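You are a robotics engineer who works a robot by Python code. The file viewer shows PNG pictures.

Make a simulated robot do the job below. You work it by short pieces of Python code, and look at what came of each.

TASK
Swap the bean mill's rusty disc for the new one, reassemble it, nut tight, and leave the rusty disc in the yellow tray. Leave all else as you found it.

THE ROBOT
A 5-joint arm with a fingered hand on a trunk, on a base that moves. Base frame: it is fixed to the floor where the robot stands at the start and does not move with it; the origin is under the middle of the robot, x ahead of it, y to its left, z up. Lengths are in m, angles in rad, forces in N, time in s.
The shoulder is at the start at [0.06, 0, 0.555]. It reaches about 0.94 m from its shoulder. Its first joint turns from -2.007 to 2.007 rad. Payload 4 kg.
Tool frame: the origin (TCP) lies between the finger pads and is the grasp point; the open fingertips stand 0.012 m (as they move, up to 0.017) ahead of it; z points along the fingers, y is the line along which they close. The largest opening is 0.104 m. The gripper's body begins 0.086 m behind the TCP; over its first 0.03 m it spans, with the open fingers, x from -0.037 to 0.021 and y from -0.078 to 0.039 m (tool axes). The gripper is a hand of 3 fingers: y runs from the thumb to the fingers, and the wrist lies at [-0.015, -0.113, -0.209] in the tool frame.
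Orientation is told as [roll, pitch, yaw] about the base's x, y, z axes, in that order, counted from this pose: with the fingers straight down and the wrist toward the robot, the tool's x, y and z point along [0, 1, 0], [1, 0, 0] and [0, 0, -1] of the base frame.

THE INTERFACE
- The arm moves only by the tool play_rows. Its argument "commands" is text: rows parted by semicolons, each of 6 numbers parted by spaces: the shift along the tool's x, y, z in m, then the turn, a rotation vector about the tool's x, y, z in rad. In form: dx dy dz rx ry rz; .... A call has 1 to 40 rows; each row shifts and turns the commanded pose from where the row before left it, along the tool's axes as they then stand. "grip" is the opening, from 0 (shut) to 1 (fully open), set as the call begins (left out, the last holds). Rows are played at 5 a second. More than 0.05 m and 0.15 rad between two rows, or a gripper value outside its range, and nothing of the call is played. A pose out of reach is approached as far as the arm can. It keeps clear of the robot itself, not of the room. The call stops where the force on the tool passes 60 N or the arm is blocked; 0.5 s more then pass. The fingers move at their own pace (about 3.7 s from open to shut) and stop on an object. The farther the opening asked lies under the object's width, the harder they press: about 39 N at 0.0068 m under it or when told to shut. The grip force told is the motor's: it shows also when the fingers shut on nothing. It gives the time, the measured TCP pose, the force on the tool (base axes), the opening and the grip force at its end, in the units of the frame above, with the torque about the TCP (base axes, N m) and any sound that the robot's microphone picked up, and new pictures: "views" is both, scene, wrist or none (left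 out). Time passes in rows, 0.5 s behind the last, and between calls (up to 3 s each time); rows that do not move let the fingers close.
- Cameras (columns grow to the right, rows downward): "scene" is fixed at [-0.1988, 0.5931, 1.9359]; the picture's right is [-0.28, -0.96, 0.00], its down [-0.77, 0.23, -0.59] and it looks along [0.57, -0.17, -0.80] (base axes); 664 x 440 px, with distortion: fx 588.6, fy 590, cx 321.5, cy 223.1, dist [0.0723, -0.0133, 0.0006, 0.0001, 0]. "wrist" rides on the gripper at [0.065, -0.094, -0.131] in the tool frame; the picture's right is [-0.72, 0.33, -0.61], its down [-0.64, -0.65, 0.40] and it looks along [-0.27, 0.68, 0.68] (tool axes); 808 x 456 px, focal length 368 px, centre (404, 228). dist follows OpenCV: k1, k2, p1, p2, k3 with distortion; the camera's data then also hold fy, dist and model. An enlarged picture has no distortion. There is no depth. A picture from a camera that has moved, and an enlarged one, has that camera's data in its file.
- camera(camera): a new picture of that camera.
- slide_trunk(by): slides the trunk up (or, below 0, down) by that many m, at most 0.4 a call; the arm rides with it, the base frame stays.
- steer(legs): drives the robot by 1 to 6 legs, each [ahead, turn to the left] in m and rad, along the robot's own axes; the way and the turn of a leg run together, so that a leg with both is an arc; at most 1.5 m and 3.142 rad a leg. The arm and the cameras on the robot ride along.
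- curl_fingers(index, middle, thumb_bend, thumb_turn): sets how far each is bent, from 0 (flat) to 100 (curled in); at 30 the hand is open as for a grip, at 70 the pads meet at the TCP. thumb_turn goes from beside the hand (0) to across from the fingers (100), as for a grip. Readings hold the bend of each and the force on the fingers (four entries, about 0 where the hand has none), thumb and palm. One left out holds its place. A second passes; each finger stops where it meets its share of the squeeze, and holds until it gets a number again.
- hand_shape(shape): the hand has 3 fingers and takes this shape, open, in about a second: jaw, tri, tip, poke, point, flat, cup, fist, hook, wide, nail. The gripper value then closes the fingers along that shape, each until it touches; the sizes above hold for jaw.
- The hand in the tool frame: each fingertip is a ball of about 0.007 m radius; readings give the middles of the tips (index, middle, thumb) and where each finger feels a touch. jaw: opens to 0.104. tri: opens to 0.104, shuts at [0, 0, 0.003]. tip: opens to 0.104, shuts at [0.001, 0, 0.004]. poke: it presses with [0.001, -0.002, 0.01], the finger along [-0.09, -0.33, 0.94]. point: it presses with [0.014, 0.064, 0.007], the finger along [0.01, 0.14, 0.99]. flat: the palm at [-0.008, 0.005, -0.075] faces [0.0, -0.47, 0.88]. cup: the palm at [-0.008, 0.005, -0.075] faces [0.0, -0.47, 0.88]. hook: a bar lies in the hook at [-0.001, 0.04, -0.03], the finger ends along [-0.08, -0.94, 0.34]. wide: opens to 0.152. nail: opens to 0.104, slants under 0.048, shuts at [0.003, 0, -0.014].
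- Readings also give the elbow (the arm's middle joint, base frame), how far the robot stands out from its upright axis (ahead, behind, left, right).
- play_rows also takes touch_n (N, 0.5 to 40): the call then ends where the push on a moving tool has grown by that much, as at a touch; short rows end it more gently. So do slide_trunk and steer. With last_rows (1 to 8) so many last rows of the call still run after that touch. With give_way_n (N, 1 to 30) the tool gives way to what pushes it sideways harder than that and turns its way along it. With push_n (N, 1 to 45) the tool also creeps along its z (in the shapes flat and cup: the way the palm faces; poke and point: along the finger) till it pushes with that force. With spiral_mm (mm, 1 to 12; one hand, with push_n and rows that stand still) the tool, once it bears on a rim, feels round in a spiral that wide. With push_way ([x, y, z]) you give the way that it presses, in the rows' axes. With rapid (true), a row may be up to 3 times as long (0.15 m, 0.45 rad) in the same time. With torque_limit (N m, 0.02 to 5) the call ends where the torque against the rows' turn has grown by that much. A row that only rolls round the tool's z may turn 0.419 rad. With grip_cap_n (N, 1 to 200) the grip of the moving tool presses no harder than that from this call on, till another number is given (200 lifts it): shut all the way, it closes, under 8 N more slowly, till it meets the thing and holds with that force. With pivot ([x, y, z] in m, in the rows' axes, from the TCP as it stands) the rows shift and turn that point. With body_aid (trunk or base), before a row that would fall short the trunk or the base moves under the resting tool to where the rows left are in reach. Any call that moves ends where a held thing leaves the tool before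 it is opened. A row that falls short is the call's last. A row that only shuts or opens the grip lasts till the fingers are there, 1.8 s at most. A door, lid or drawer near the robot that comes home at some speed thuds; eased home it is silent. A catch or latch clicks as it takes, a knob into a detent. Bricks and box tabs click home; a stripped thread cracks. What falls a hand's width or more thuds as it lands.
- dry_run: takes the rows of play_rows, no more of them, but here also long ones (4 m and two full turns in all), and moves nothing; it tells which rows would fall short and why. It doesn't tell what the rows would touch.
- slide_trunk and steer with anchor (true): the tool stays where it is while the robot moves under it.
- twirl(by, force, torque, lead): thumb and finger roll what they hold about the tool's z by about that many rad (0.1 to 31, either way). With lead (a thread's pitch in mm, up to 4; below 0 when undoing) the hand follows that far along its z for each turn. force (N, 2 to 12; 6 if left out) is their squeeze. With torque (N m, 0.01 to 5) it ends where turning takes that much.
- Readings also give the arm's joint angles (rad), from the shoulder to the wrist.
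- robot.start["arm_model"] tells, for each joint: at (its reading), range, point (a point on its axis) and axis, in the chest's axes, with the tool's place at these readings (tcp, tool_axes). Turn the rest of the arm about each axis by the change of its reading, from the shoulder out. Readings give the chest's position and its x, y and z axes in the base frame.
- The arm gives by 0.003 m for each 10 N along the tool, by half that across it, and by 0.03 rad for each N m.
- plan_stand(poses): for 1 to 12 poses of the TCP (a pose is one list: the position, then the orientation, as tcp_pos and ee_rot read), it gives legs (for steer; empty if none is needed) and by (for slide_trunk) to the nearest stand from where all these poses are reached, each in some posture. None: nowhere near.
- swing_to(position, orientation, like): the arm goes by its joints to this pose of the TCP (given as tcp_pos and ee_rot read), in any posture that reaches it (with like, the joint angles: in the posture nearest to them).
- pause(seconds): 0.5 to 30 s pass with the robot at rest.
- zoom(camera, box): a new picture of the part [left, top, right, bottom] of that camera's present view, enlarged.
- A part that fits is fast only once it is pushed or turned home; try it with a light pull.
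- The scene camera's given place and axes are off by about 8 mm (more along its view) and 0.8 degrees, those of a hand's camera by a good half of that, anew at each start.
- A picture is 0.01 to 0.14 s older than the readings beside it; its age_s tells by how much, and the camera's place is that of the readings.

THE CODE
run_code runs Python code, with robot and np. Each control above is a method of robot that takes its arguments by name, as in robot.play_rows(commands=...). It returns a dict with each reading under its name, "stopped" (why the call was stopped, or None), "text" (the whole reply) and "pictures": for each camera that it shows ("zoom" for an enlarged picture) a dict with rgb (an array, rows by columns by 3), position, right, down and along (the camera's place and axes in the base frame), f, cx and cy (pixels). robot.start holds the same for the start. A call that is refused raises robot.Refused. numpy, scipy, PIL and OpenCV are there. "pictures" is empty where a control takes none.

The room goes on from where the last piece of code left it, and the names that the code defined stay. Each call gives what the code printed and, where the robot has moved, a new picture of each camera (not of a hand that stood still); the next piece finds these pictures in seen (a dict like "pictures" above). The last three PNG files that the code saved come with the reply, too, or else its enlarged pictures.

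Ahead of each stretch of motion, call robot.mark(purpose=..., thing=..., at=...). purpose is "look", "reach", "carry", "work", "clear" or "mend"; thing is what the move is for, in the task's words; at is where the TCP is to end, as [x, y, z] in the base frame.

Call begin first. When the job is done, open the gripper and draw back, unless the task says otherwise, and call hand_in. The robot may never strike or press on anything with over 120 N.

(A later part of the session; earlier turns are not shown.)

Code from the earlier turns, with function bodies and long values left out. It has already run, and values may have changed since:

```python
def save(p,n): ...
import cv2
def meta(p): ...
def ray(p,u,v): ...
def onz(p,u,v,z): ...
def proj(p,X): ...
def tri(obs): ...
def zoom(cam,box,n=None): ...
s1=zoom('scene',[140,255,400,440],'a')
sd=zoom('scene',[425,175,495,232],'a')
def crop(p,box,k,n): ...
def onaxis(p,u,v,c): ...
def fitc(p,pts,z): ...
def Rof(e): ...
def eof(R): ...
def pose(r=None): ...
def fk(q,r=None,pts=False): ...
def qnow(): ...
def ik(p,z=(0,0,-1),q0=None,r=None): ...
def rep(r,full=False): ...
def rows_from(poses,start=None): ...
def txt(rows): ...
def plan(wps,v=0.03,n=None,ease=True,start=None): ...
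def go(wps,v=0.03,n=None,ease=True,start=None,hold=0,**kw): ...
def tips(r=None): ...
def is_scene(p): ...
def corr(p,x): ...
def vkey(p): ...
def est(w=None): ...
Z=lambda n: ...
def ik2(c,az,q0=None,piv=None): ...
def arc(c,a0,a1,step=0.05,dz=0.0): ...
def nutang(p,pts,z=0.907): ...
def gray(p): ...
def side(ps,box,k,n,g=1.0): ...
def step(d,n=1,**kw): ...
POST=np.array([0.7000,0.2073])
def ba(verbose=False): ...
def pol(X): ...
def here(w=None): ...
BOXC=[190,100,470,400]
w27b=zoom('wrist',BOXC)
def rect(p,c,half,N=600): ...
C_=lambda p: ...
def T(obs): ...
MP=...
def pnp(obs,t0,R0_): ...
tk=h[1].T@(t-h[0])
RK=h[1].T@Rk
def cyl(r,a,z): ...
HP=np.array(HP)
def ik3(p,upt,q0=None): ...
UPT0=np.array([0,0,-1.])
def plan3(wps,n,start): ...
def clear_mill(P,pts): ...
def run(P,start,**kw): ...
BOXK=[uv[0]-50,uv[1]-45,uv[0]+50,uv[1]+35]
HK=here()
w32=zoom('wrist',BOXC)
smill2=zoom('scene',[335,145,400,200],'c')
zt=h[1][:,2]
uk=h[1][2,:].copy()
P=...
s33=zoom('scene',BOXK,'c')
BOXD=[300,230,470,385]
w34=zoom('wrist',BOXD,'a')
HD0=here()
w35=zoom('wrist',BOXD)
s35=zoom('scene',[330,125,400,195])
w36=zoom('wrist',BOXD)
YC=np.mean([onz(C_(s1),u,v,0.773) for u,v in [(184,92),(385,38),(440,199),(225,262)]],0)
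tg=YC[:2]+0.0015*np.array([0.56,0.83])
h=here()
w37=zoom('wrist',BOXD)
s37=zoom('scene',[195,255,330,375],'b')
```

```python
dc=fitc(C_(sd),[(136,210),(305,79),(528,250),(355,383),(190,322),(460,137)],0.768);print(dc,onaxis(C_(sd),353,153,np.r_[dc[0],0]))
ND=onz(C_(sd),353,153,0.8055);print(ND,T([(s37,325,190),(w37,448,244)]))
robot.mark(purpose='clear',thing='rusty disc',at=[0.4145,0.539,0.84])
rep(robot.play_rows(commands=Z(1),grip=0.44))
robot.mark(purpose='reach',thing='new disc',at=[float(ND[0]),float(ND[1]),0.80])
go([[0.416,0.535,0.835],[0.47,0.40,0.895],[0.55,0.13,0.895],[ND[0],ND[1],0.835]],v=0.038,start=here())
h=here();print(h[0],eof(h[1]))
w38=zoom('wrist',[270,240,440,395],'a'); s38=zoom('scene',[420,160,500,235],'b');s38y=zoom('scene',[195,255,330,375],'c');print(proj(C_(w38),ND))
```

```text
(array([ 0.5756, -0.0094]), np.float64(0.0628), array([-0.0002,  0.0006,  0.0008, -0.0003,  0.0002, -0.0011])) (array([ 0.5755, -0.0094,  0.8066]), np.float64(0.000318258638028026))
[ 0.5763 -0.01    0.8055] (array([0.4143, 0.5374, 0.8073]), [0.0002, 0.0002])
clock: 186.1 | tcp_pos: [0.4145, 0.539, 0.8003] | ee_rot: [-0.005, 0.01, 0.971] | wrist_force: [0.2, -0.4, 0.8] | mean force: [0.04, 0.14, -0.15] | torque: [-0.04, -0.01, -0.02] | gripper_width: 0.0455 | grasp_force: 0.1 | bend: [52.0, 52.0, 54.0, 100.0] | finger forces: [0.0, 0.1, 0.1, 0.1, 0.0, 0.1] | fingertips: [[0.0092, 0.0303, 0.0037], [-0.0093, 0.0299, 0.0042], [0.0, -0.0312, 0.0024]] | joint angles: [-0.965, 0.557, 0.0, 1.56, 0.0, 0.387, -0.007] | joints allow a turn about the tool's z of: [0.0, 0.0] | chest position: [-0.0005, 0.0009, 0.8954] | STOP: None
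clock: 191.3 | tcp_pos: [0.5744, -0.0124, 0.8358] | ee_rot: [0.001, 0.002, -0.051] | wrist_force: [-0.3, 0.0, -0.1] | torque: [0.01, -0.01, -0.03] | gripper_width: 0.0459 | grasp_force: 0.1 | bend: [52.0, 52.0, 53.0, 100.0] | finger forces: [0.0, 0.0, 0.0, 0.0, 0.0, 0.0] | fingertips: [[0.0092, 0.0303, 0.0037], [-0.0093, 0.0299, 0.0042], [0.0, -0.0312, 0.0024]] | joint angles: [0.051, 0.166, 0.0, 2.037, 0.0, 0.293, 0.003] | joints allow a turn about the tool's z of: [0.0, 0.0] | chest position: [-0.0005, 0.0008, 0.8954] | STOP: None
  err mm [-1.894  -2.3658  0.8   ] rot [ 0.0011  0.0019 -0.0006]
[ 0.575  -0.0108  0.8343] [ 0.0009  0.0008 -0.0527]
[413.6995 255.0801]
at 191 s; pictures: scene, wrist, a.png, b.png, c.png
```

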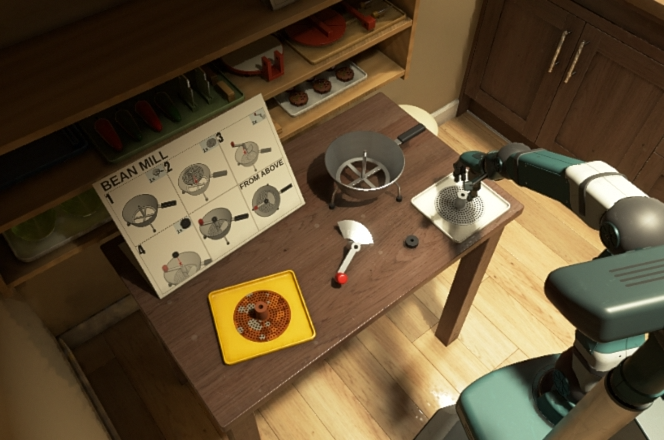

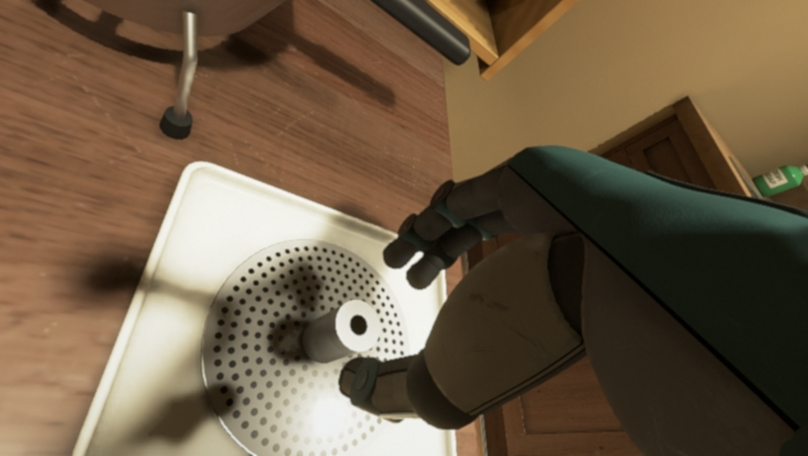

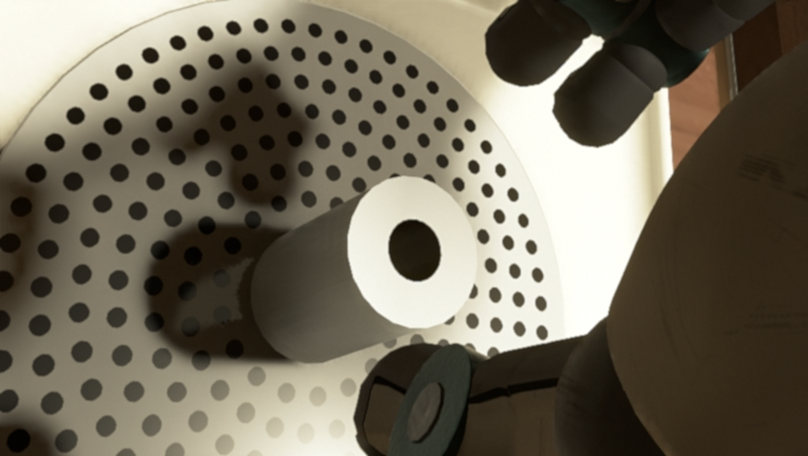

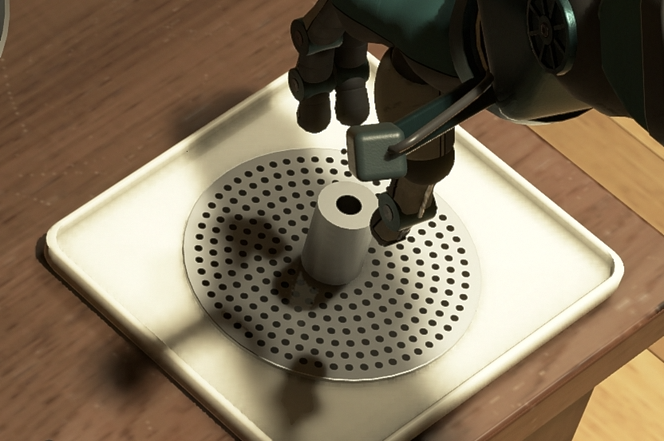

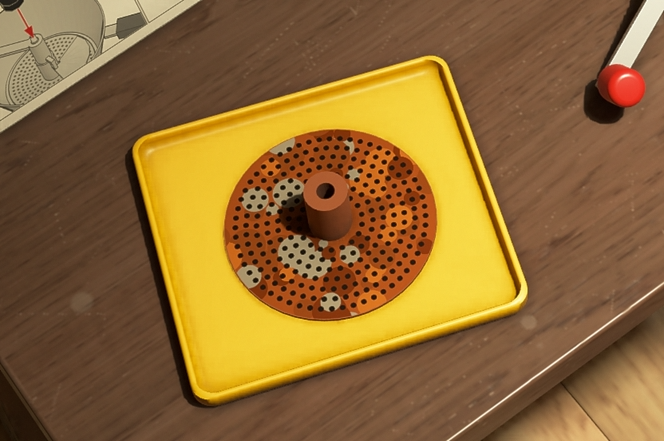

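```python
X=T([(s38,349,205),(w38,414,250)]);print(X);ND=onz(C_(w38),414,250,0.8062);print(ND)
go([[ND[0]+0.0005,ND[1],0.8005]],v=0.012,start=here(),grip=0.36)
rep(robot.play_rows(commands=Z(6),grip=0.0,grip_cap_n=18))
HN0=here();print(HN0[0],eof(HN0[1]))
w39=zoom('wrist',BOXD);s39=zoom('scene',[420,160,500,235],'b');side([w35,w39],(0,0,640,456),1,'a',0.7)
```

```text
(array([ 0.5793, -0.0122,  0.8009]), [0.0005, 0.0005])
[ 0.5767 -0.0094  0.8062]
clock: 192.4 | tcp_pos: [0.5762, -0.0097, 0.7993] | ee_rot: [0.001, 0.002, -0.051] | wrist_force: [-1.2, -0.2, -0.8] | torque: [-0.04, -0.03, 0.04] | gripper_width: 0.0381 | grasp_force: 0.0 | bend: [56.0, 56.0, 55.0, 100.0] | finger forces: [0.1, 0.1, 0.1, 0.0, 0.0, 0.0] | fingertips: [[0.0088, 0.0257, 0.0037], [-0.0095, 0.0253, 0.0044], [0.0005, -0.0259, 0.0033]] | joint angles: [0.049, 0.227, 0.0, 2.068, 0.0, 0.201, 0.003] | joints allow a turn about the tool's z of: [0.0, 0.0] | chest position: [-0.0004, 0.0007, 0.8954] | STOP: None
  err mm [-1.0378 -0.2772 -1.2   ] rot [ 0.0011  0.0019 -0.0022]
clock: 195.1 | tcp_pos: [0.5762, -0.0095, 0.7996] | ee_rot: [0.001, 0.002, -0.051] | wrist_force: [0.7, -0.8, 0.5] | mean force: [0.04, 0.06, -0.07] | torque: [-0.02, -0.02, 0.05] | gripper_width: 0.0172 | grasp_force: 17.9 | bend: [65.0, 64.0, 62.0, 100.0] | finger forces: [7.1, 7.7, 0.0, 0.0, 15.0, 0.0] | fingertips: [[0.009, 0.0127, 0.0045], [-0.0086, 0.0147, 0.0047], [0.0001, -0.0175, 0.0024]] | touch: [[0.0072, 0.009, 0.0039], [-0.0079, 0.011, 0.0043], [-0.0012, -0.0129, 0.0021]] | joint angles: [0.049, 0.227, 0.0, 2.07, 0.0, 0.199, 0.003] | joints allow a turn about the tool's z of: [0.0, 0.0] | chest position: [-0.0005, 0.0008, 0.8954] | STOP: None
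[ 0.5759 -0.0092  0.7997] [ 0.0016  0.0003 -0.0511]
at 195 s; pictures: scene, wrist, b.png, a.png
```

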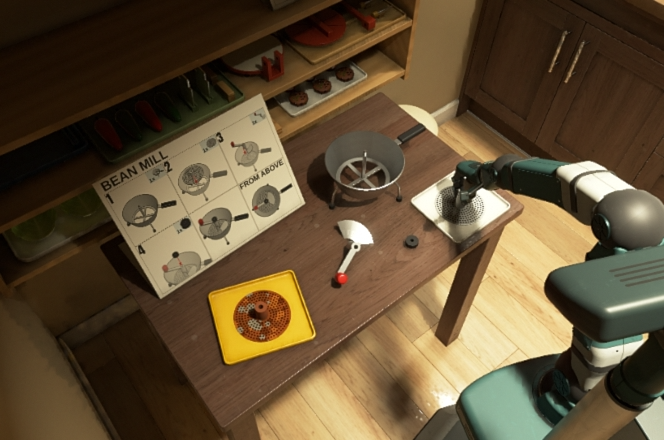

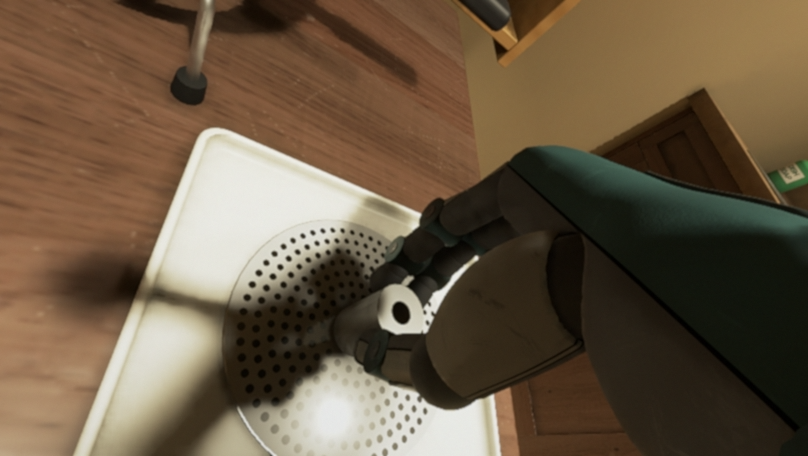

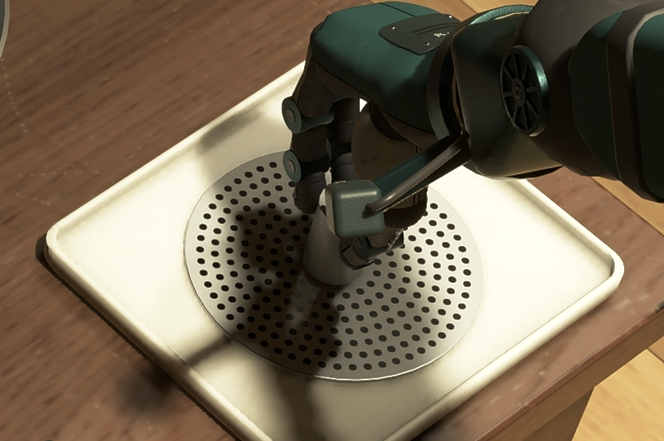

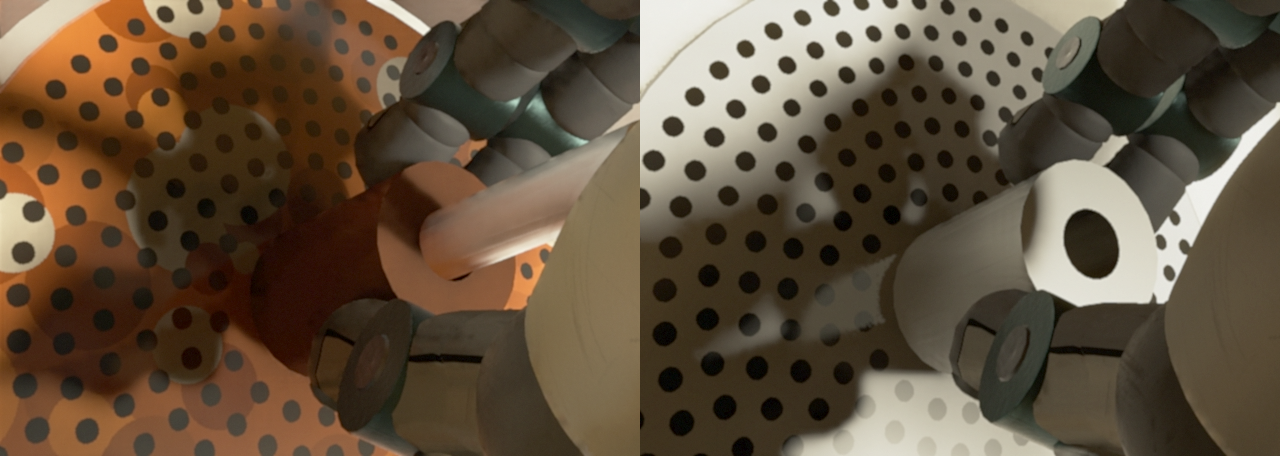

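```python
robot.mark(purpose='carry',thing='new disc',at=[0.701,0.2077,0.84])
h=here();wp=[[0.577,-0.006,0.86],[0.60,0.035,0.94],[0.665,0.147,0.962],[0.7012,0.2077,0.948]]
DP=np.array([cyl(0.064,a,0.034) for a in range(0,360,15)]+[[0,0,0.034]])
P=plan(wp,v=0.028,start=h);print(clear_mill(P,DP))
go(wp,v=0.028,start=h)
h=here();print(h[0],eof(h[1]))
w40=zoom('wrist',BOXD);s40=zoom('scene',[330,115,400,185],'b');side([w39,w40],(0,0,640,456),1,'a',0.7)
```

```text
0.010999999829999885
clock: 199.1 | tcp_pos: [0.702, 0.2067, 0.9469] | ee_rot: [-0.003, 0.004, 0.292] | wrist_force: [0.9, 0.5, -2.1] | torque: [-0.02, -0.04, -0.03] | gripper_width: 0.0165 | grasp_force: 17.8 | bend: [65.0, 63.0, 62.0, 100.0] | finger forces: [8.0, 8.3, 0.1, 0.1, 15.7, 0.0] | fingertips: [[0.0075, 0.0119, 0.004], [-0.0086, 0.0147, 0.0047], [0.0001, -0.0175, 0.0024]] | touch: [[0.0063, 0.0094, 0.0043], [-0.008, 0.011, 0.0045], [-0.0007, -0.0134, 0.0024]] | joint angles: [-0.29, 0.536, 0.0, 1.168, 0.0, 0.798, -0.002] | joints allow a turn about the tool's z of: [0.0, 0.0] | chest position: [-0.0002, 0.0009, 0.8954] | STOP: None
  err mm [ 0.8 -1.  -1.1] rot [-0.004   0.003   0.0024]
[0.7012 0.2073 0.9467] [-0.0017  0.0049  0.2911]
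at 199 s; pictures: scene, wrist, b.png, a.png
```

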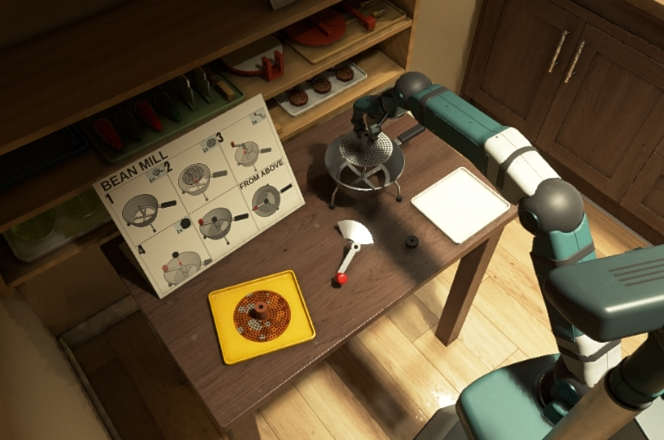

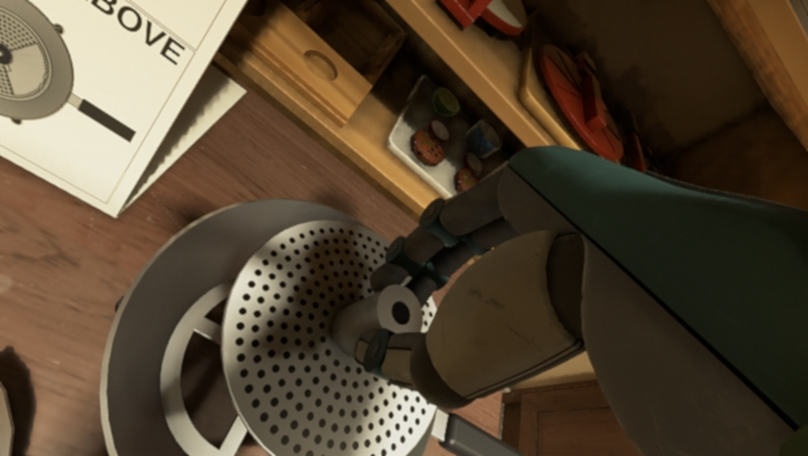

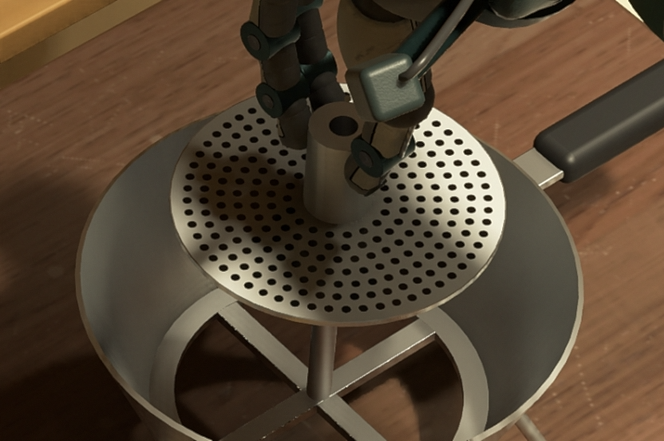

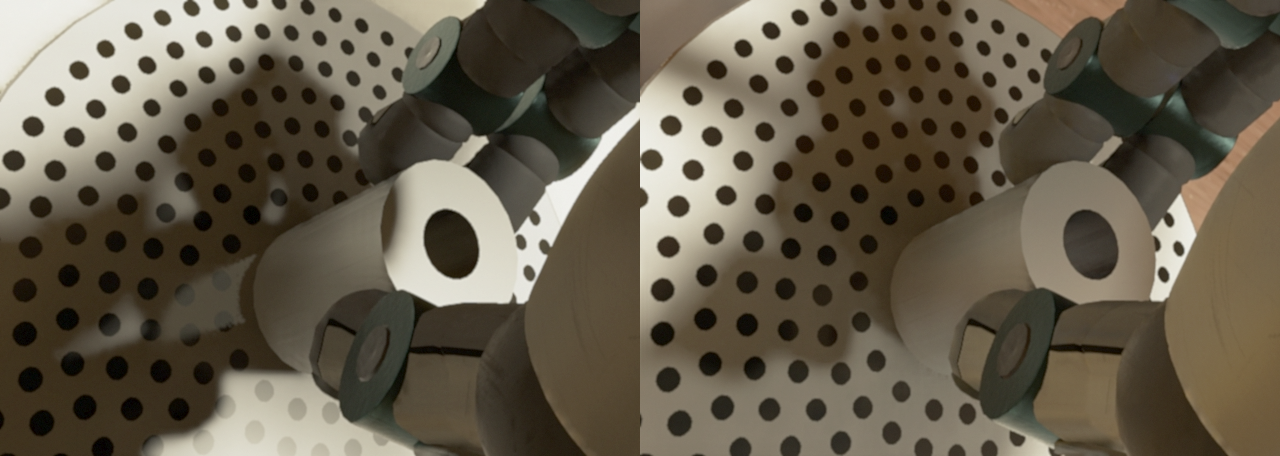

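```python
a=onz(C_(s40),343,125,0.9532);b=onz(C_(w40),450,244,0.9532);print(a,b,POST)
d=POST-(a[:2]+b[:2])/2;print(d)
assert np.linalg.norm(d)<0.002
tgt=h[0][:2]+d*0.7
r=go([[*tgt,0.938],[*tgt,0.905]],n=14,ease=False,start=h,touch_n=3)
h=here();print(h[0],eof(h[1]))
w41=zoom('wrist',BOXD);s41=zoom('scene',[330,125,400,195],'b');side([w40,w41],(0,0,640,456),1,'a',0.7)
```

```text
[0.7014 0.2058 0.9532] [0.6999 0.2066 0.9532] [0.7    0.2073]
[-0.0006  0.0011]
clock: 201.8 | tcp_pos: [0.7019, 0.2088, 0.9219] | ee_rot: [0.002, -0.008, 0.292] | wrist_force: [0.6, 1.0, -1.0] | torque: [0.02, 0.03, -0.01] | gripper_width: 0.0165 | grasp_force: 17.4 | bend: [65.0, 63.0, 62.0, 100.0] | finger forces: [7.8, 8.5, 0.1, 0.0, 15.6, 0.1] | fingertips: [[0.0075, 0.0119, 0.004], [-0.0086, 0.0147, 0.0047], [0.0001, -0.0175, 0.0024]] | touch: [[0.0059, 0.0092, 0.0045], [-0.0076, 0.0111, 0.0043], [-0.0004, -0.0134, 0.0029]] | joint angles: [-0.291, 0.531, 0.0, 1.248, 0.0, 0.709, 0.002] | joints allow a turn about the tool's z of: [0.0, 0.0] | chest position: [-0.0004, 0.0008, 0.8954] | stopped in row 11: the force on the tool changed by as much as was asked; the commanded pose now lies on the row's line, as far along as the tool got | STOP: stopped in row 11: the force on the tool changed by as much as was asked; the commanded pose now lies on the row's line, as far along as the tool got
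  err mm [ 1.1249  0.6647 16.9   ] rot [ 0.0042 -0.0071  0.0016]
[0.7002 0.2089 0.923 ] [ 0.0011 -0.008   0.2912]
at 202 s; pictures: scene, wrist, b.png, a.png
```

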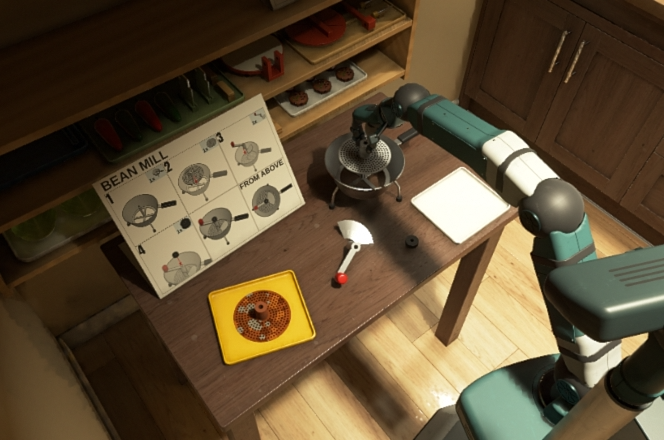

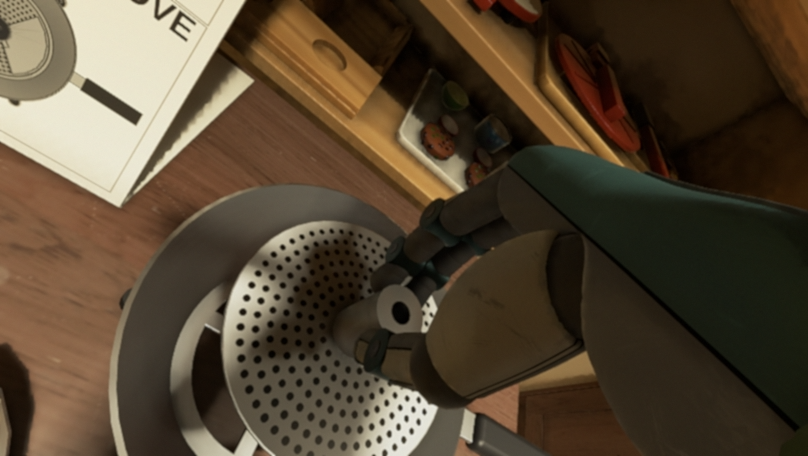

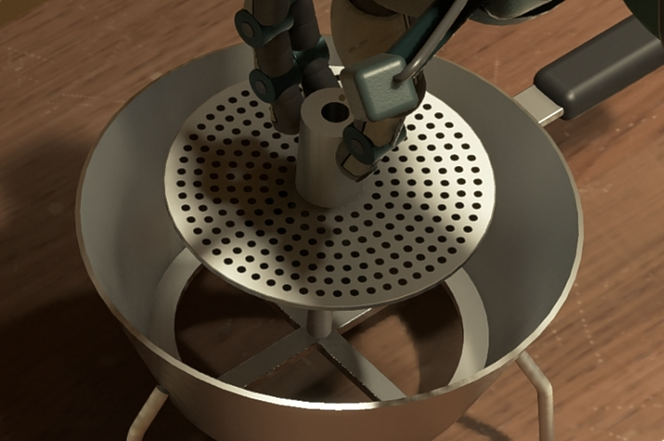

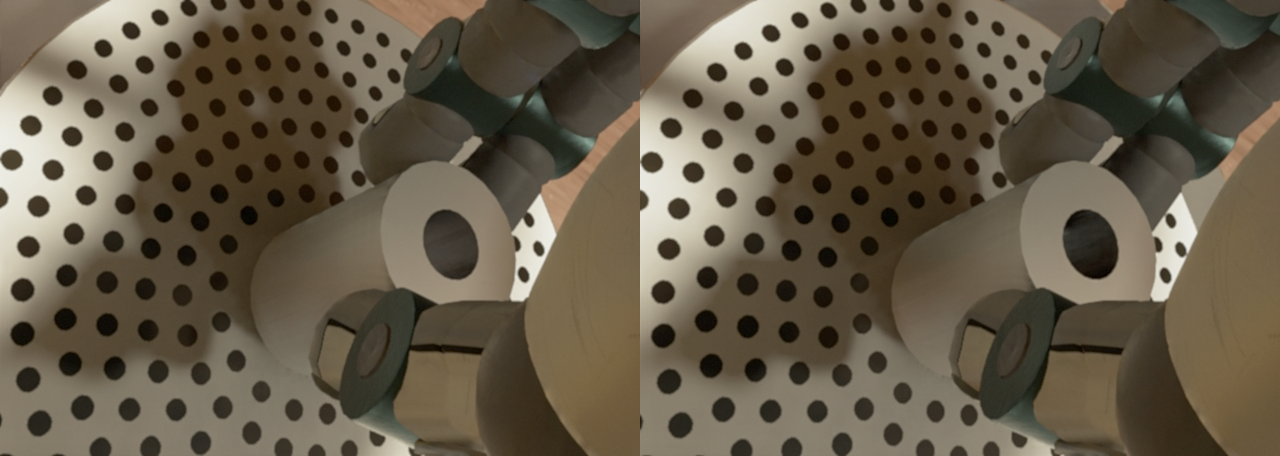

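```python
def shift(p1,p2,box):
    a=gray(p1)[box[1]:box[3],box[0]:box[2]];b=gray(p2)[box[1]:box[3],box[0]:box[2]]
    M=np.eye(2,3,dtype=np.float32);cc_,M=cv2.findTransformECC(a,b,M,cv2.MOTION_TRANSLATION,(3,100,1e-6),None,3);return np.round(M[:,2],2),round(cc_,3)
print(shift(s35,s41,(440,300,580,400)),shift(s35,s41,(70,260,190,400)))
print(onz(C_(s41),335,112,0.9295),onz(C_(w41),450,244,0.9295),fitc(C_(s41),[(164,182),(495,195),(332,309),(220,270),(450,273),(200,108),(460,117)],0.891))
print('rusty seated',onz(C_(smill2),301,174,0.8462),onz(C_(w35),447,245,0.8462),onz(C_(w34),445,243,0.8462))
side([s35,s41],(250,60,400,360),3,'a',0.7)
```

```text
(array([-0.79,  0.41], dtype=float32), 0.768) (array([0.11, 0.52], dtype=float32), 0.841)
[0.6997 0.2079 0.9295] [0.699  0.2083 0.9295] (array([0.6994, 0.2076]), np.float64(0.0628), array([ 0.0005,  0.    ,  0.0008, -0.0011, -0.0001,  0.    , -0.0002]))
rusty seated [0.6994 0.2074 0.8462] [0.7003 0.2071 0.8462] [0.7002 0.2075 0.8462]
at 202 s; pictures: a.png
```

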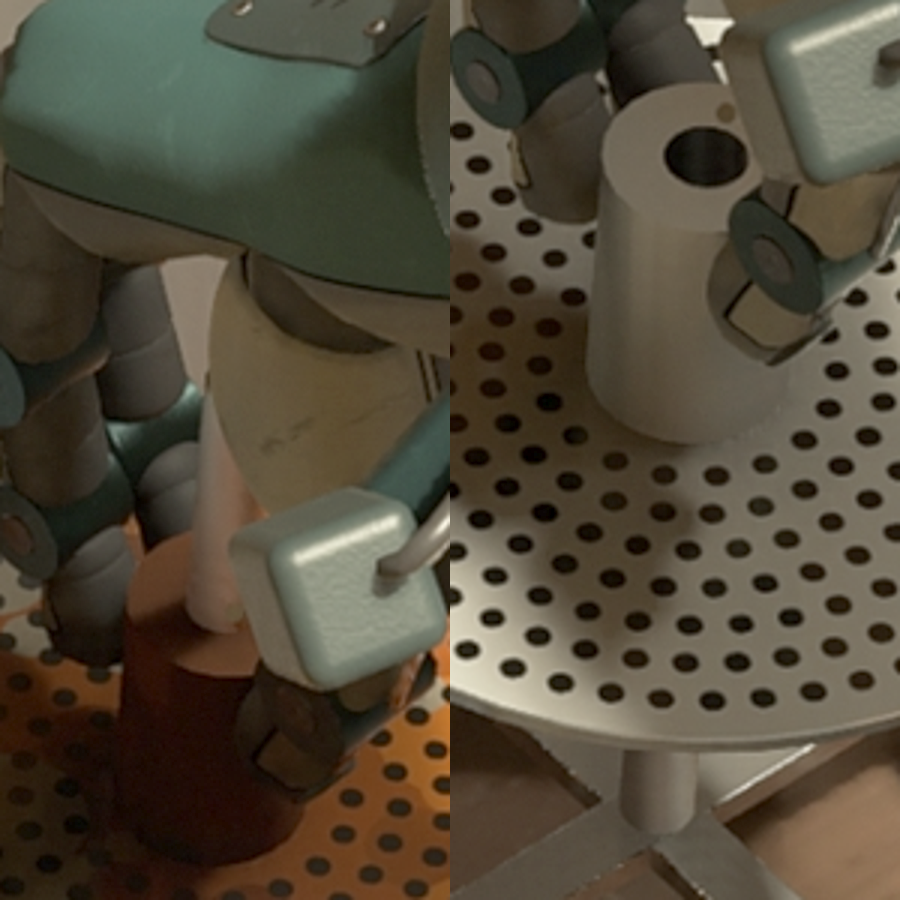

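```python
R=h[1];rows=[np.r_[R.T@[0.0003,-0.0009,0.0002],0,0,0],np.zeros(6)]+[np.r_[R.T@[0,0,-0.003],0,0,0]]*7
r=rep(robot.play_rows(commands=txt(rows),touch_n=3))
h=here();print(h[0],eof(h[1]))
w42=zoom('wrist',BOXD);s42=zoom('scene',[330,125,400,195],'b');side([w41,w42],(0,0,640,456),1,'a',0.7)
```

```text
clock: 203.9 | tcp_pos: [0.6998, 0.2082, 0.9026] | ee_rot: [0.001, -0.009, 0.29] | wrist_force: [-0.5, 0.3, -2.3] | torque: [-0.01, 0.03, -0.03] | gripper_width: 0.0164 | grasp_force: 18.3 | bend: [65.0, 63.0, 62.0, 100.0] | finger forces: [8.1, 8.3, 0.0, 0.0, 15.7, 0.1] | fingertips: [[0.0075, 0.0119, 0.004], [-0.0086, 0.0147, 0.0047], [0.0001, -0.0175, 0.0024]] | touch: [[0.0059, 0.0094, 0.0039], [-0.0088, 0.0113, 0.004], [-0.0011, -0.0128, 0.003]] | joint angles: [-0.29, 0.536, 0.0, 1.297, 0.0, 0.654, 0.0] | joints allow a turn about the tool's z of: [0.0, 0.0] | chest position: [-0.0004, 0.0009, 0.8954] | STOP: None
[0.6994 0.208  0.9027] [-0.0005 -0.0087  0.2897]
at 204 s; pictures: scene, wrist, b.png, a.png
```

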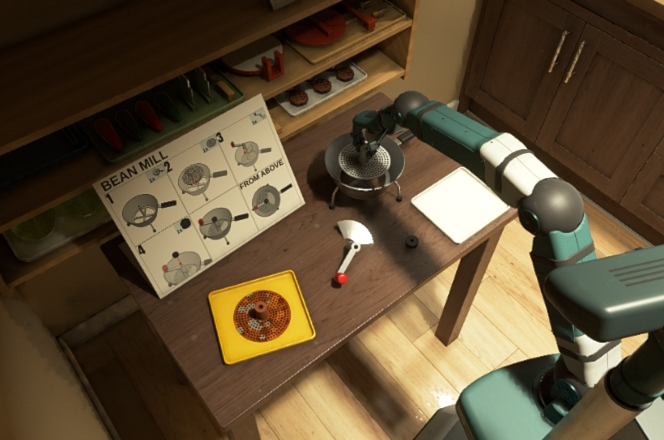

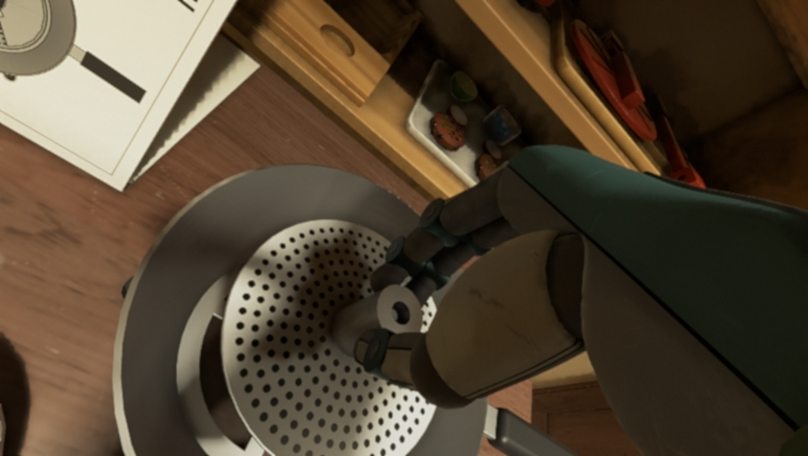

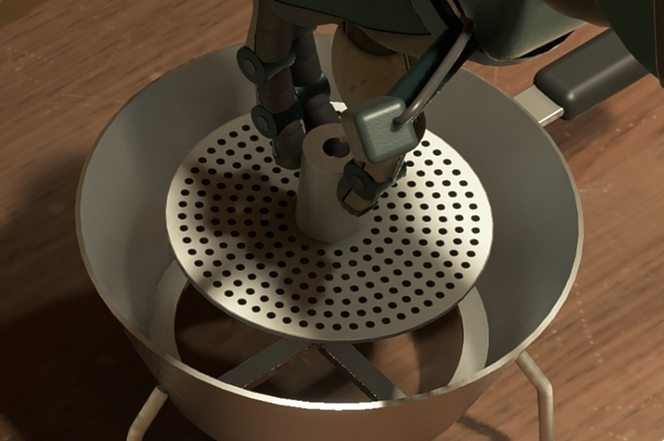

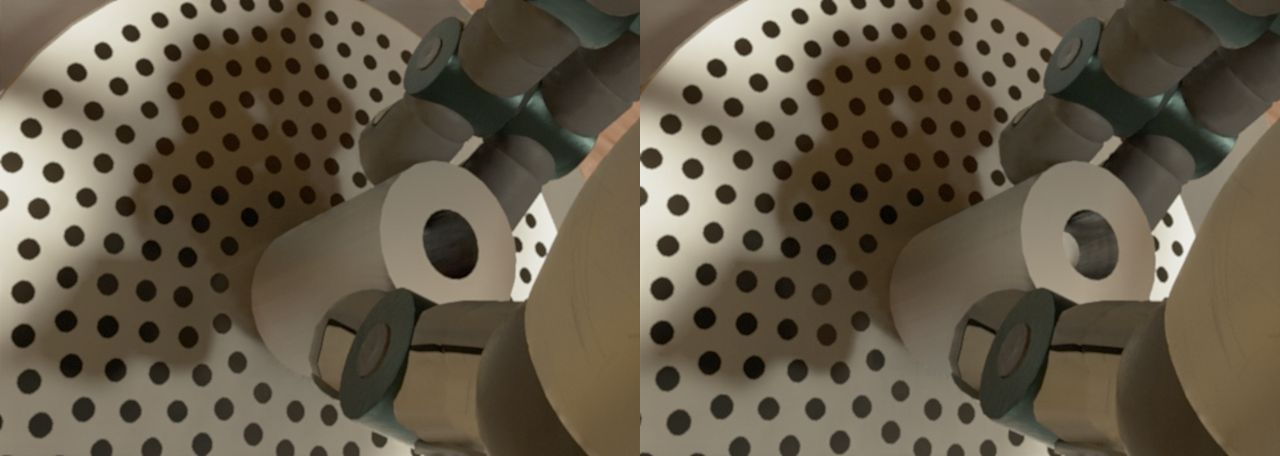

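```python
R=h[1];rows=[np.r_[R.T@[0.0001,0,-0.005],R.T@[0,0.0004,0]]]*11+[np.r_[R.T@[0,0,-0.002],0,0,0]]*6
r=rep(robot.play_rows(commands=txt(rows),touch_n=5))
h=here();print(h[0],eof(h[1]))
w43=zoom('wrist',BOXD);s43=zoom('scene',[330,125,400,195],'b');side([w35,w43],(0,0,640,456),1,'a',0.7)
```

```text
clock: 207.9 | tcp_pos: [0.7018, 0.2096, 0.8411] | ee_rot: [0.002, -0.003, 0.287] | wrist_force: [-1.9, -0.3, 1.2] | torque: [0.02, 0.0, 0.02] | gripper_width: 0.0165 | grasp_force: 17.7 | bend: [66.0, 64.0, 61.0, 100.0] | finger forces: [7.7, 8.6, 0.1, 0.1, 17.5, 0.1] | fingertips: [[0.0075, 0.0119, 0.004], [-0.0086, 0.0147, 0.0047], [0.0001, -0.0175, 0.0024]] | touch: [[0.0058, 0.009, 0.0035], [-0.0081, 0.0102, 0.0042], [-0.0003, -0.0131, 0.0026]] | joint angles: [-0.291, 0.592, 0.0, 1.386, 0.0, 0.517, 0.003] | joints allow a turn about the tool's z of: [0.0, 0.0] | chest position: [-0.0006, 0.0008, 0.8954] | stopped in row 17: the force on the tool changed by as much as was asked; the commanded pose now lies on the row's line, as far along as the tool got | STOP: stopped in row 17: the force on the tool changed by as much as was asked; the commanded pose now lies on the row's line, as far along as the tool got
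[0.7016 0.2085 0.8403] [ 0.0017 -0.0024  0.2873]
at 208 s; pictures: scene, wrist, b.png, a.png
```

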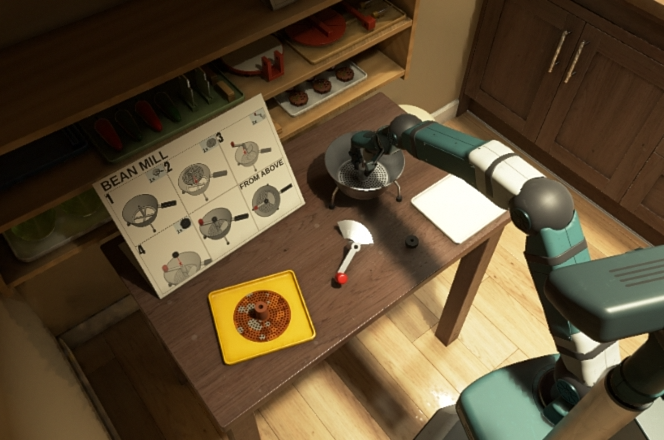

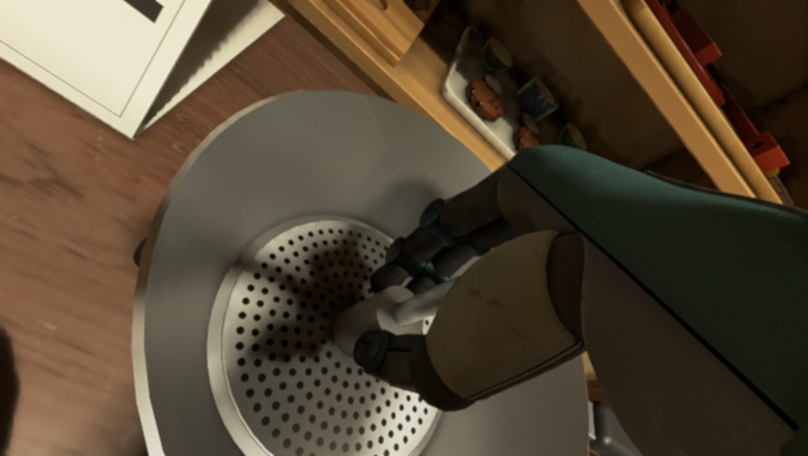

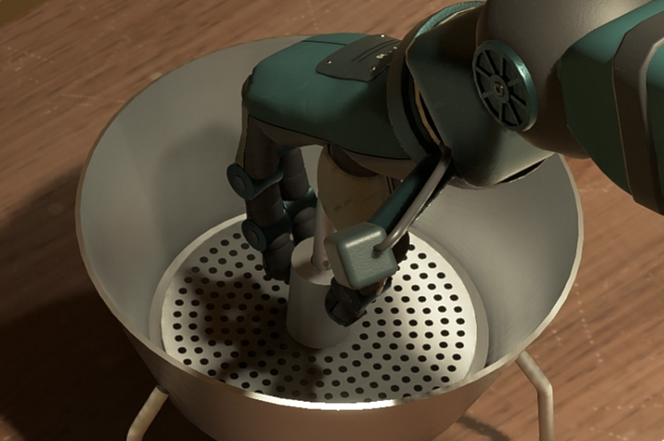

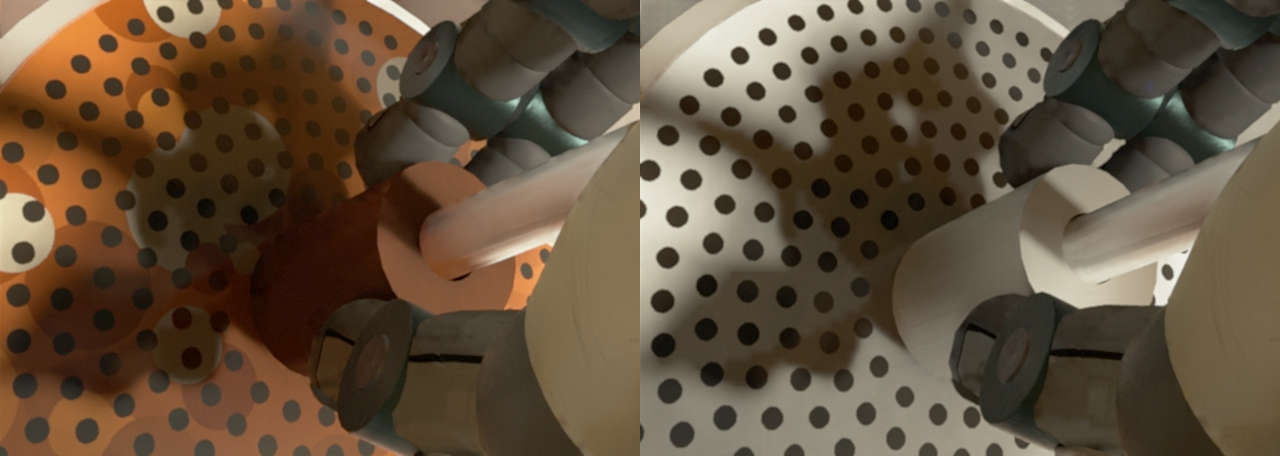

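```python
MP['lo']=np.array(cyl(0.061,235,-0.0765));MP['li']=np.array(cyl(0.0155,235,-0.0765))
obs=[('top',s33,337,231),('bo',s33,434,210),('lo',s33,234,93),('li',s33,272,184),('top',w32,519,308),('ac',w32,481,313),('ae',w32,227,141)]
tl,Rl=pnp(obs,HK[0]+HK[1]@tk,HK[1]@RK);print(tl,Rl[:,2],HK[1][:,2],HK[1].T@(tl-HK[0]),HK[1].T@Rl,(HP@Rl.T+tl)[[1,12,-2],2])
robot.mark(purpose='clear',thing='new disc',at=[0.701,0.208,0.93])
rep(robot.play_rows(commands=Z(1),grip=0.38))
h=here();zt=HK[1][:,2];uk=HK[1][2,:].copy()
P=plan3([([0.701,0.208,0.89],UPT0),([0.698,0.209,0.928],UPT0),([0.63,0.23,0.95],0.15*uk+0.85*UPT0),([0.52,0.275,0.91],0.7*uk+0.3*UPT0),(HK[0]-0.035*zt,uk)],26,h)
print(np.array([p for p,R in P[:12]]))
robot.mark(purpose='reach',thing='crank',at=list(map(float,HK[0])))
run(P,h)
w44=zoom('wrist',BOXC,'a');s44=zoom('scene',BOXK,'b');smill4=zoom('scene',[335,145,400,200],'c')
```

```text
res mm [ 0.1  0.3  1.2  0.3 -0.8 -0.9 -0.4  0.6  0.2  0.1 -0.4 -0.4  0.4  0.4]
[0.5018 0.2919 0.8081] [-0.6557 -0.062   0.7525] [ 0.6376  0.1374 -0.758 ] [ 0.0005  0.0029 -0.0097] [[ 0.9973 -0.0291  0.0667]
 [-0.0318 -0.9987  0.0399]
 [ 0.0654 -0.0419 -0.997 ]] [0.761  0.7596 0.7603]
clock: 209.1 | tcp_pos: [0.7033, 0.2082, 0.8394] | ee_rot: [0.002, -0.003, 0.287] | wrist_force: [0.8, -0.2, -0.1] | mean force: [-0.69, 0.02, 0.37] | torque: [-0.02, 0.03, 0.01] | gripper_width: 0.0398 | grasp_force: 0.0 | bend: [55.0, 55.0, 55.0, 100.0] | finger forces: [0.0, 0.0, 0.0, 0.0, 0.0, 0.0] | fingertips: [[0.0093, 0.0267, 0.0036], [-0.0083, 0.027, 0.0034], [-0.0005, -0.0275, 0.0026]] | joint angles: [-0.29, 0.593, 0.0, 1.382, 0.0, 0.518, 0.003] | joints allow a turn about the tool's z of: [0.0, 0.0] | chest position: [-0.0004, 0.0008, 0.8954] | STOP: None
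[[0.7022 0.208  0.8466]
 [0.702  0.208  0.8558]
 [0.7018 0.208  0.8673]
 [0.7013 0.208  0.8809]
 [0.7007 0.208  0.897 ]
 [0.6996 0.2084 0.9167]
 [0.697  0.2093 0.93  ]
 [0.6852 0.2128 0.9383]
 [0.6645 0.219  0.9451]
 [0.6412 0.2262 0.9493]
 [0.6228 0.2326 0.9498]
 [0.6055 0.2393 0.948 ]]
max row 0.02466141989962238 0.07623338512701824
clock: 214.7 | tcp_pos: [0.485, 0.2857, 0.8258] | ee_rot: [-0.45, -0.569, 0.961] | wrist_force: [0.8, 0.3, -0.2] | torque: [0.03, 0.01, 0.0] | gripper_width: 0.0396 | grasp_force: 0.0 | bend: [55.0, 55.0, 54.0, 100.0] | finger forces: [0.0, 0.1, 0.0, 0.0, 0.0, 0.0] | fingertips: [[0.0093, 0.0267, 0.0036], [-0.0083, 0.027, 0.0034], [-0.0005, -0.0275, 0.0026]] | joint angles: [-0.59, 0.169, 0.0, 2.473, 0.0, -0.787, -0.393] | joints allow a turn about the tool's z of: [0.0, 0.0] | chest position: [-0.0005, 0.0008, 0.8954] | STOP: None
  here [0.4846 0.286  0.8264] err mm [ 0.1077 -0.0113  0.5667] rot [ 0.0039  0.0002 -0.0015]
at 215 s; pictures: scene, wrist, a.png, b.png, c.png
```

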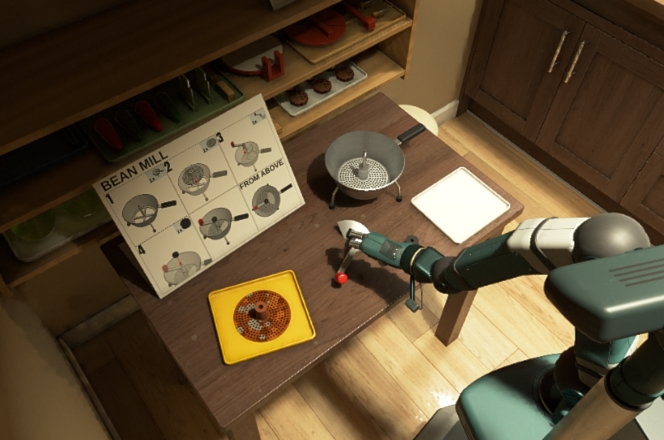

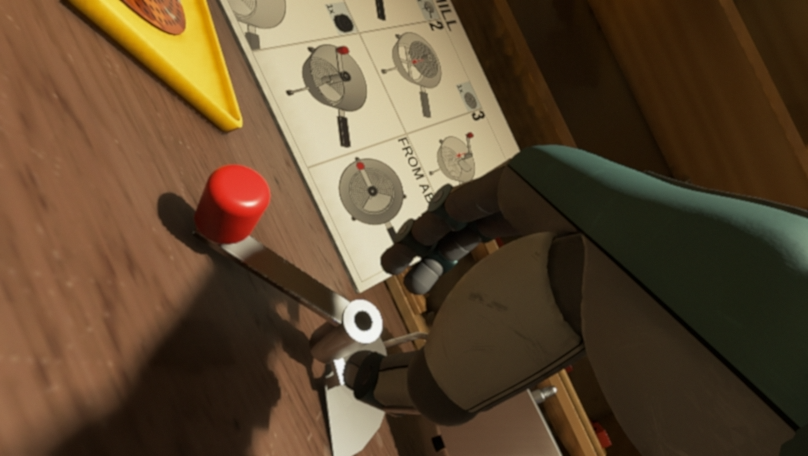

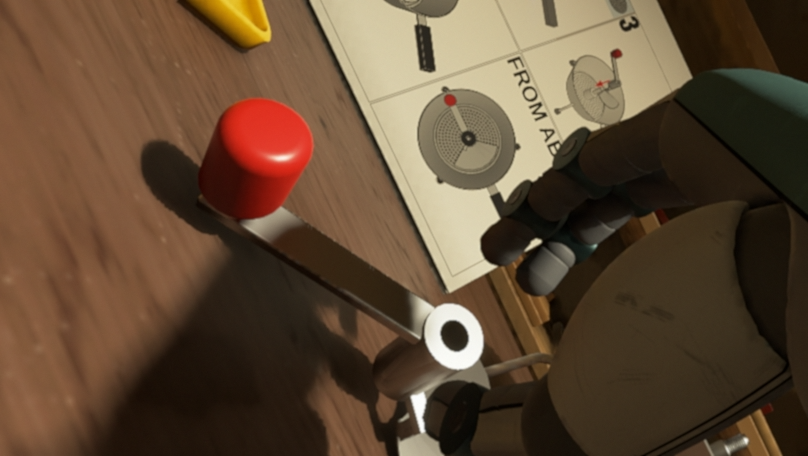

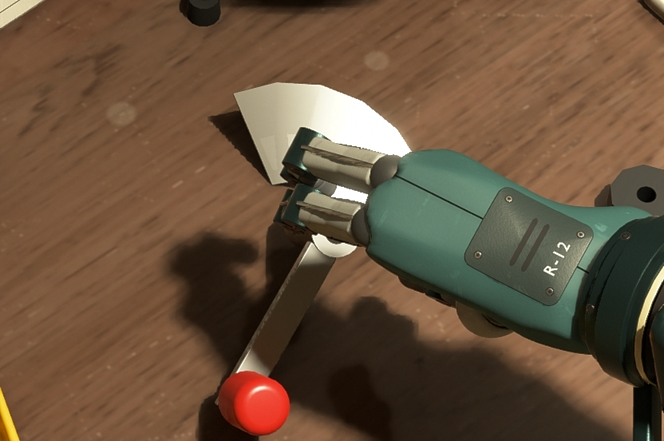

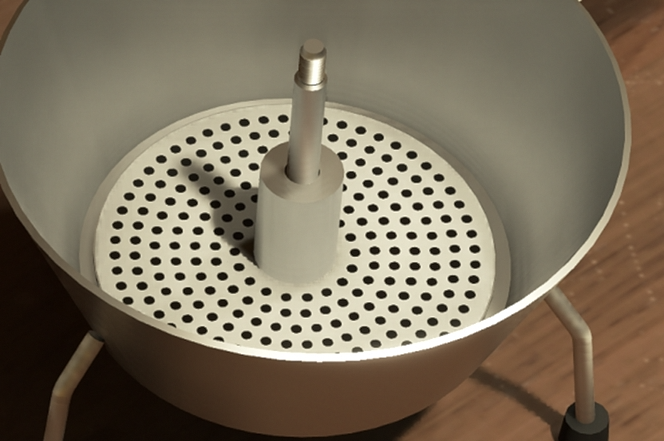

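```python
ax=Rl[:,2]*0.8-HK[1][:,2]*0.2;ax/=np.linalg.norm(ax)
pg=tl-0.0105*ax;q,Rg,e=ik(pg,-ax);pg=pg-Rg[:,1]*0.001;print(pg,HK[0],q,Rg.T@Rl)
assert (Rg.T@Rl)[1,0]<0.08
h=here();go([np.r_[pg+0.02*ax,-ax],np.r_[pg,-ax]],v=0.008,start=h)
h=here();print(h[0],h[1].T@(tl-h[0]))
w45=zoom('wrist',BOXC)
rep(robot.play_rows(commands=Z(6),grip=0.0,grip_cap_n=24))
w46=zoom('wrist',BOXC);side([w45,w46,w27b],(170,0,640,456),1,'a',0.8);s46=zoom('scene',BOXK,'b')
```

```text
[0.5082 0.2919 0.7997] [0.5068 0.2908 0.7993] [-0.584   0.2827  2.386  -0.7694 -0.5131] [[ 0.9966  0.081   0.0124]
 [ 0.0809 -0.9967  0.0094]
 [ 0.0131 -0.0084 -0.9999]]
Traceback (most recent call last):
  File "code58", line 4, in <module>
    assert (Rg.T@Rl)[1,0]<0.08
           ^^^^^^^^^^^^^^^^^^^
AssertionError
at 215 s; pictures: none, as the robot has not moved
```

```python
ax=Rl[:,2]*0.5-HK[1][:,2]*0.5;ax/=np.linalg.norm(ax)
pg=tl-0.014*Rl[:,2]+0.0035*ax;q,Rg,e=ik(pg,-ax);pg=pg-Rg[:,1]*0.001;print(pg,HK[0],q,Rg.T@Rl)
h=here();go([np.r_[pg+0.02*ax,-ax],np.r_[pg,-ax]],v=0.008,start=h)
h=here();print(h[0],h[1].T@(tl-h[0]))
w45=zoom('wrist',BOXC)
rep(robot.play_rows(commands=Z(6),grip=0.0,grip_cap_n=24))
w46=zoom('wrist',BOXC);side([w45,w46,w27b],(170,0,640,456),1,'a',0.8);s46=zoom('scene',BOXK,'b')
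```

```text
[0.5083 0.2916 0.7997] [0.5068 0.2908 0.7993] [-0.5803  0.2895  2.3929 -0.8005 -0.4678] [[ 0.9988  0.0374  0.0319]
 [ 0.0367 -0.9991  0.0222]
 [ 0.0327 -0.021  -0.9992]]
clock: 216.6 | tcp_pos: [0.5076, 0.2921, 0.7991] | ee_rot: [-0.524, -0.511, 1.016] | wrist_force: [-0.2, 0.2, -0.3] | torque: [0.01, -0.01, 0.0] | gripper_width: 0.0396 | grasp_force: 0.0 | bend: [55.0, 55.0, 54.0, 100.0] | finger forces: [0.0, 0.1, 0.0, 0.0, 0.1, 0.0] | fingertips: [[0.0093, 0.0267, 0.0036], [-0.0083, 0.027, 0.0034], [-0.0005, -0.0275, 0.0026]] | joint angles: [-0.581, 0.288, 0.0, 2.395, 0.0, -0.799, -0.476] | joints allow a turn about the tool's z of: [0.0, 0.0] | chest position: [-0.0005, 0.0008, 0.8954] | STOP: None
  err mm [-0.6548  0.4616 -0.6249] rot [-0.0094 -0.0023  0.0057]
[0.5082 0.2918 0.7985] [-0.0003  0.0018 -0.0114]
clock: 219.4 | tcp_pos: [0.5077, 0.2924, 0.799] | ee_rot: [-0.524, -0.511, 1.016] | wrist_force: [1.1, -0.1, 1.0] | mean force: [0.07, 0.08, -0.01] | torque: [-0.01, -0.01, -0.02] | gripper_width: 0.0152 | grasp_force: 16.7 | bend: [66.0, 65.0, 64.0, 100.0] | finger forces: [8.1, 7.7, 0.1, 0.1, 14.6, 0.0] | fingertips: [[0.0081, 0.0116, 0.0041], [-0.0087, 0.0136, 0.0033], [-0.0007, -0.0143, 0.0023]] | touch: [[0.0062, 0.009, 0.003], [-0.0058, 0.0102, 0.0028], [-0.0002, -0.0109, 0.0031]] | joint angles: [-0.581, 0.288, 0.0, 2.395, 0.0, -0.799, -0.476] | joints allow a turn about the tool's z of: [0.0, 0.0] | chest position: [-0.0004, 0.0009, 0.8954] | STOP: None
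at 219 s; pictures: scene, wrist, a.png, b.png
```

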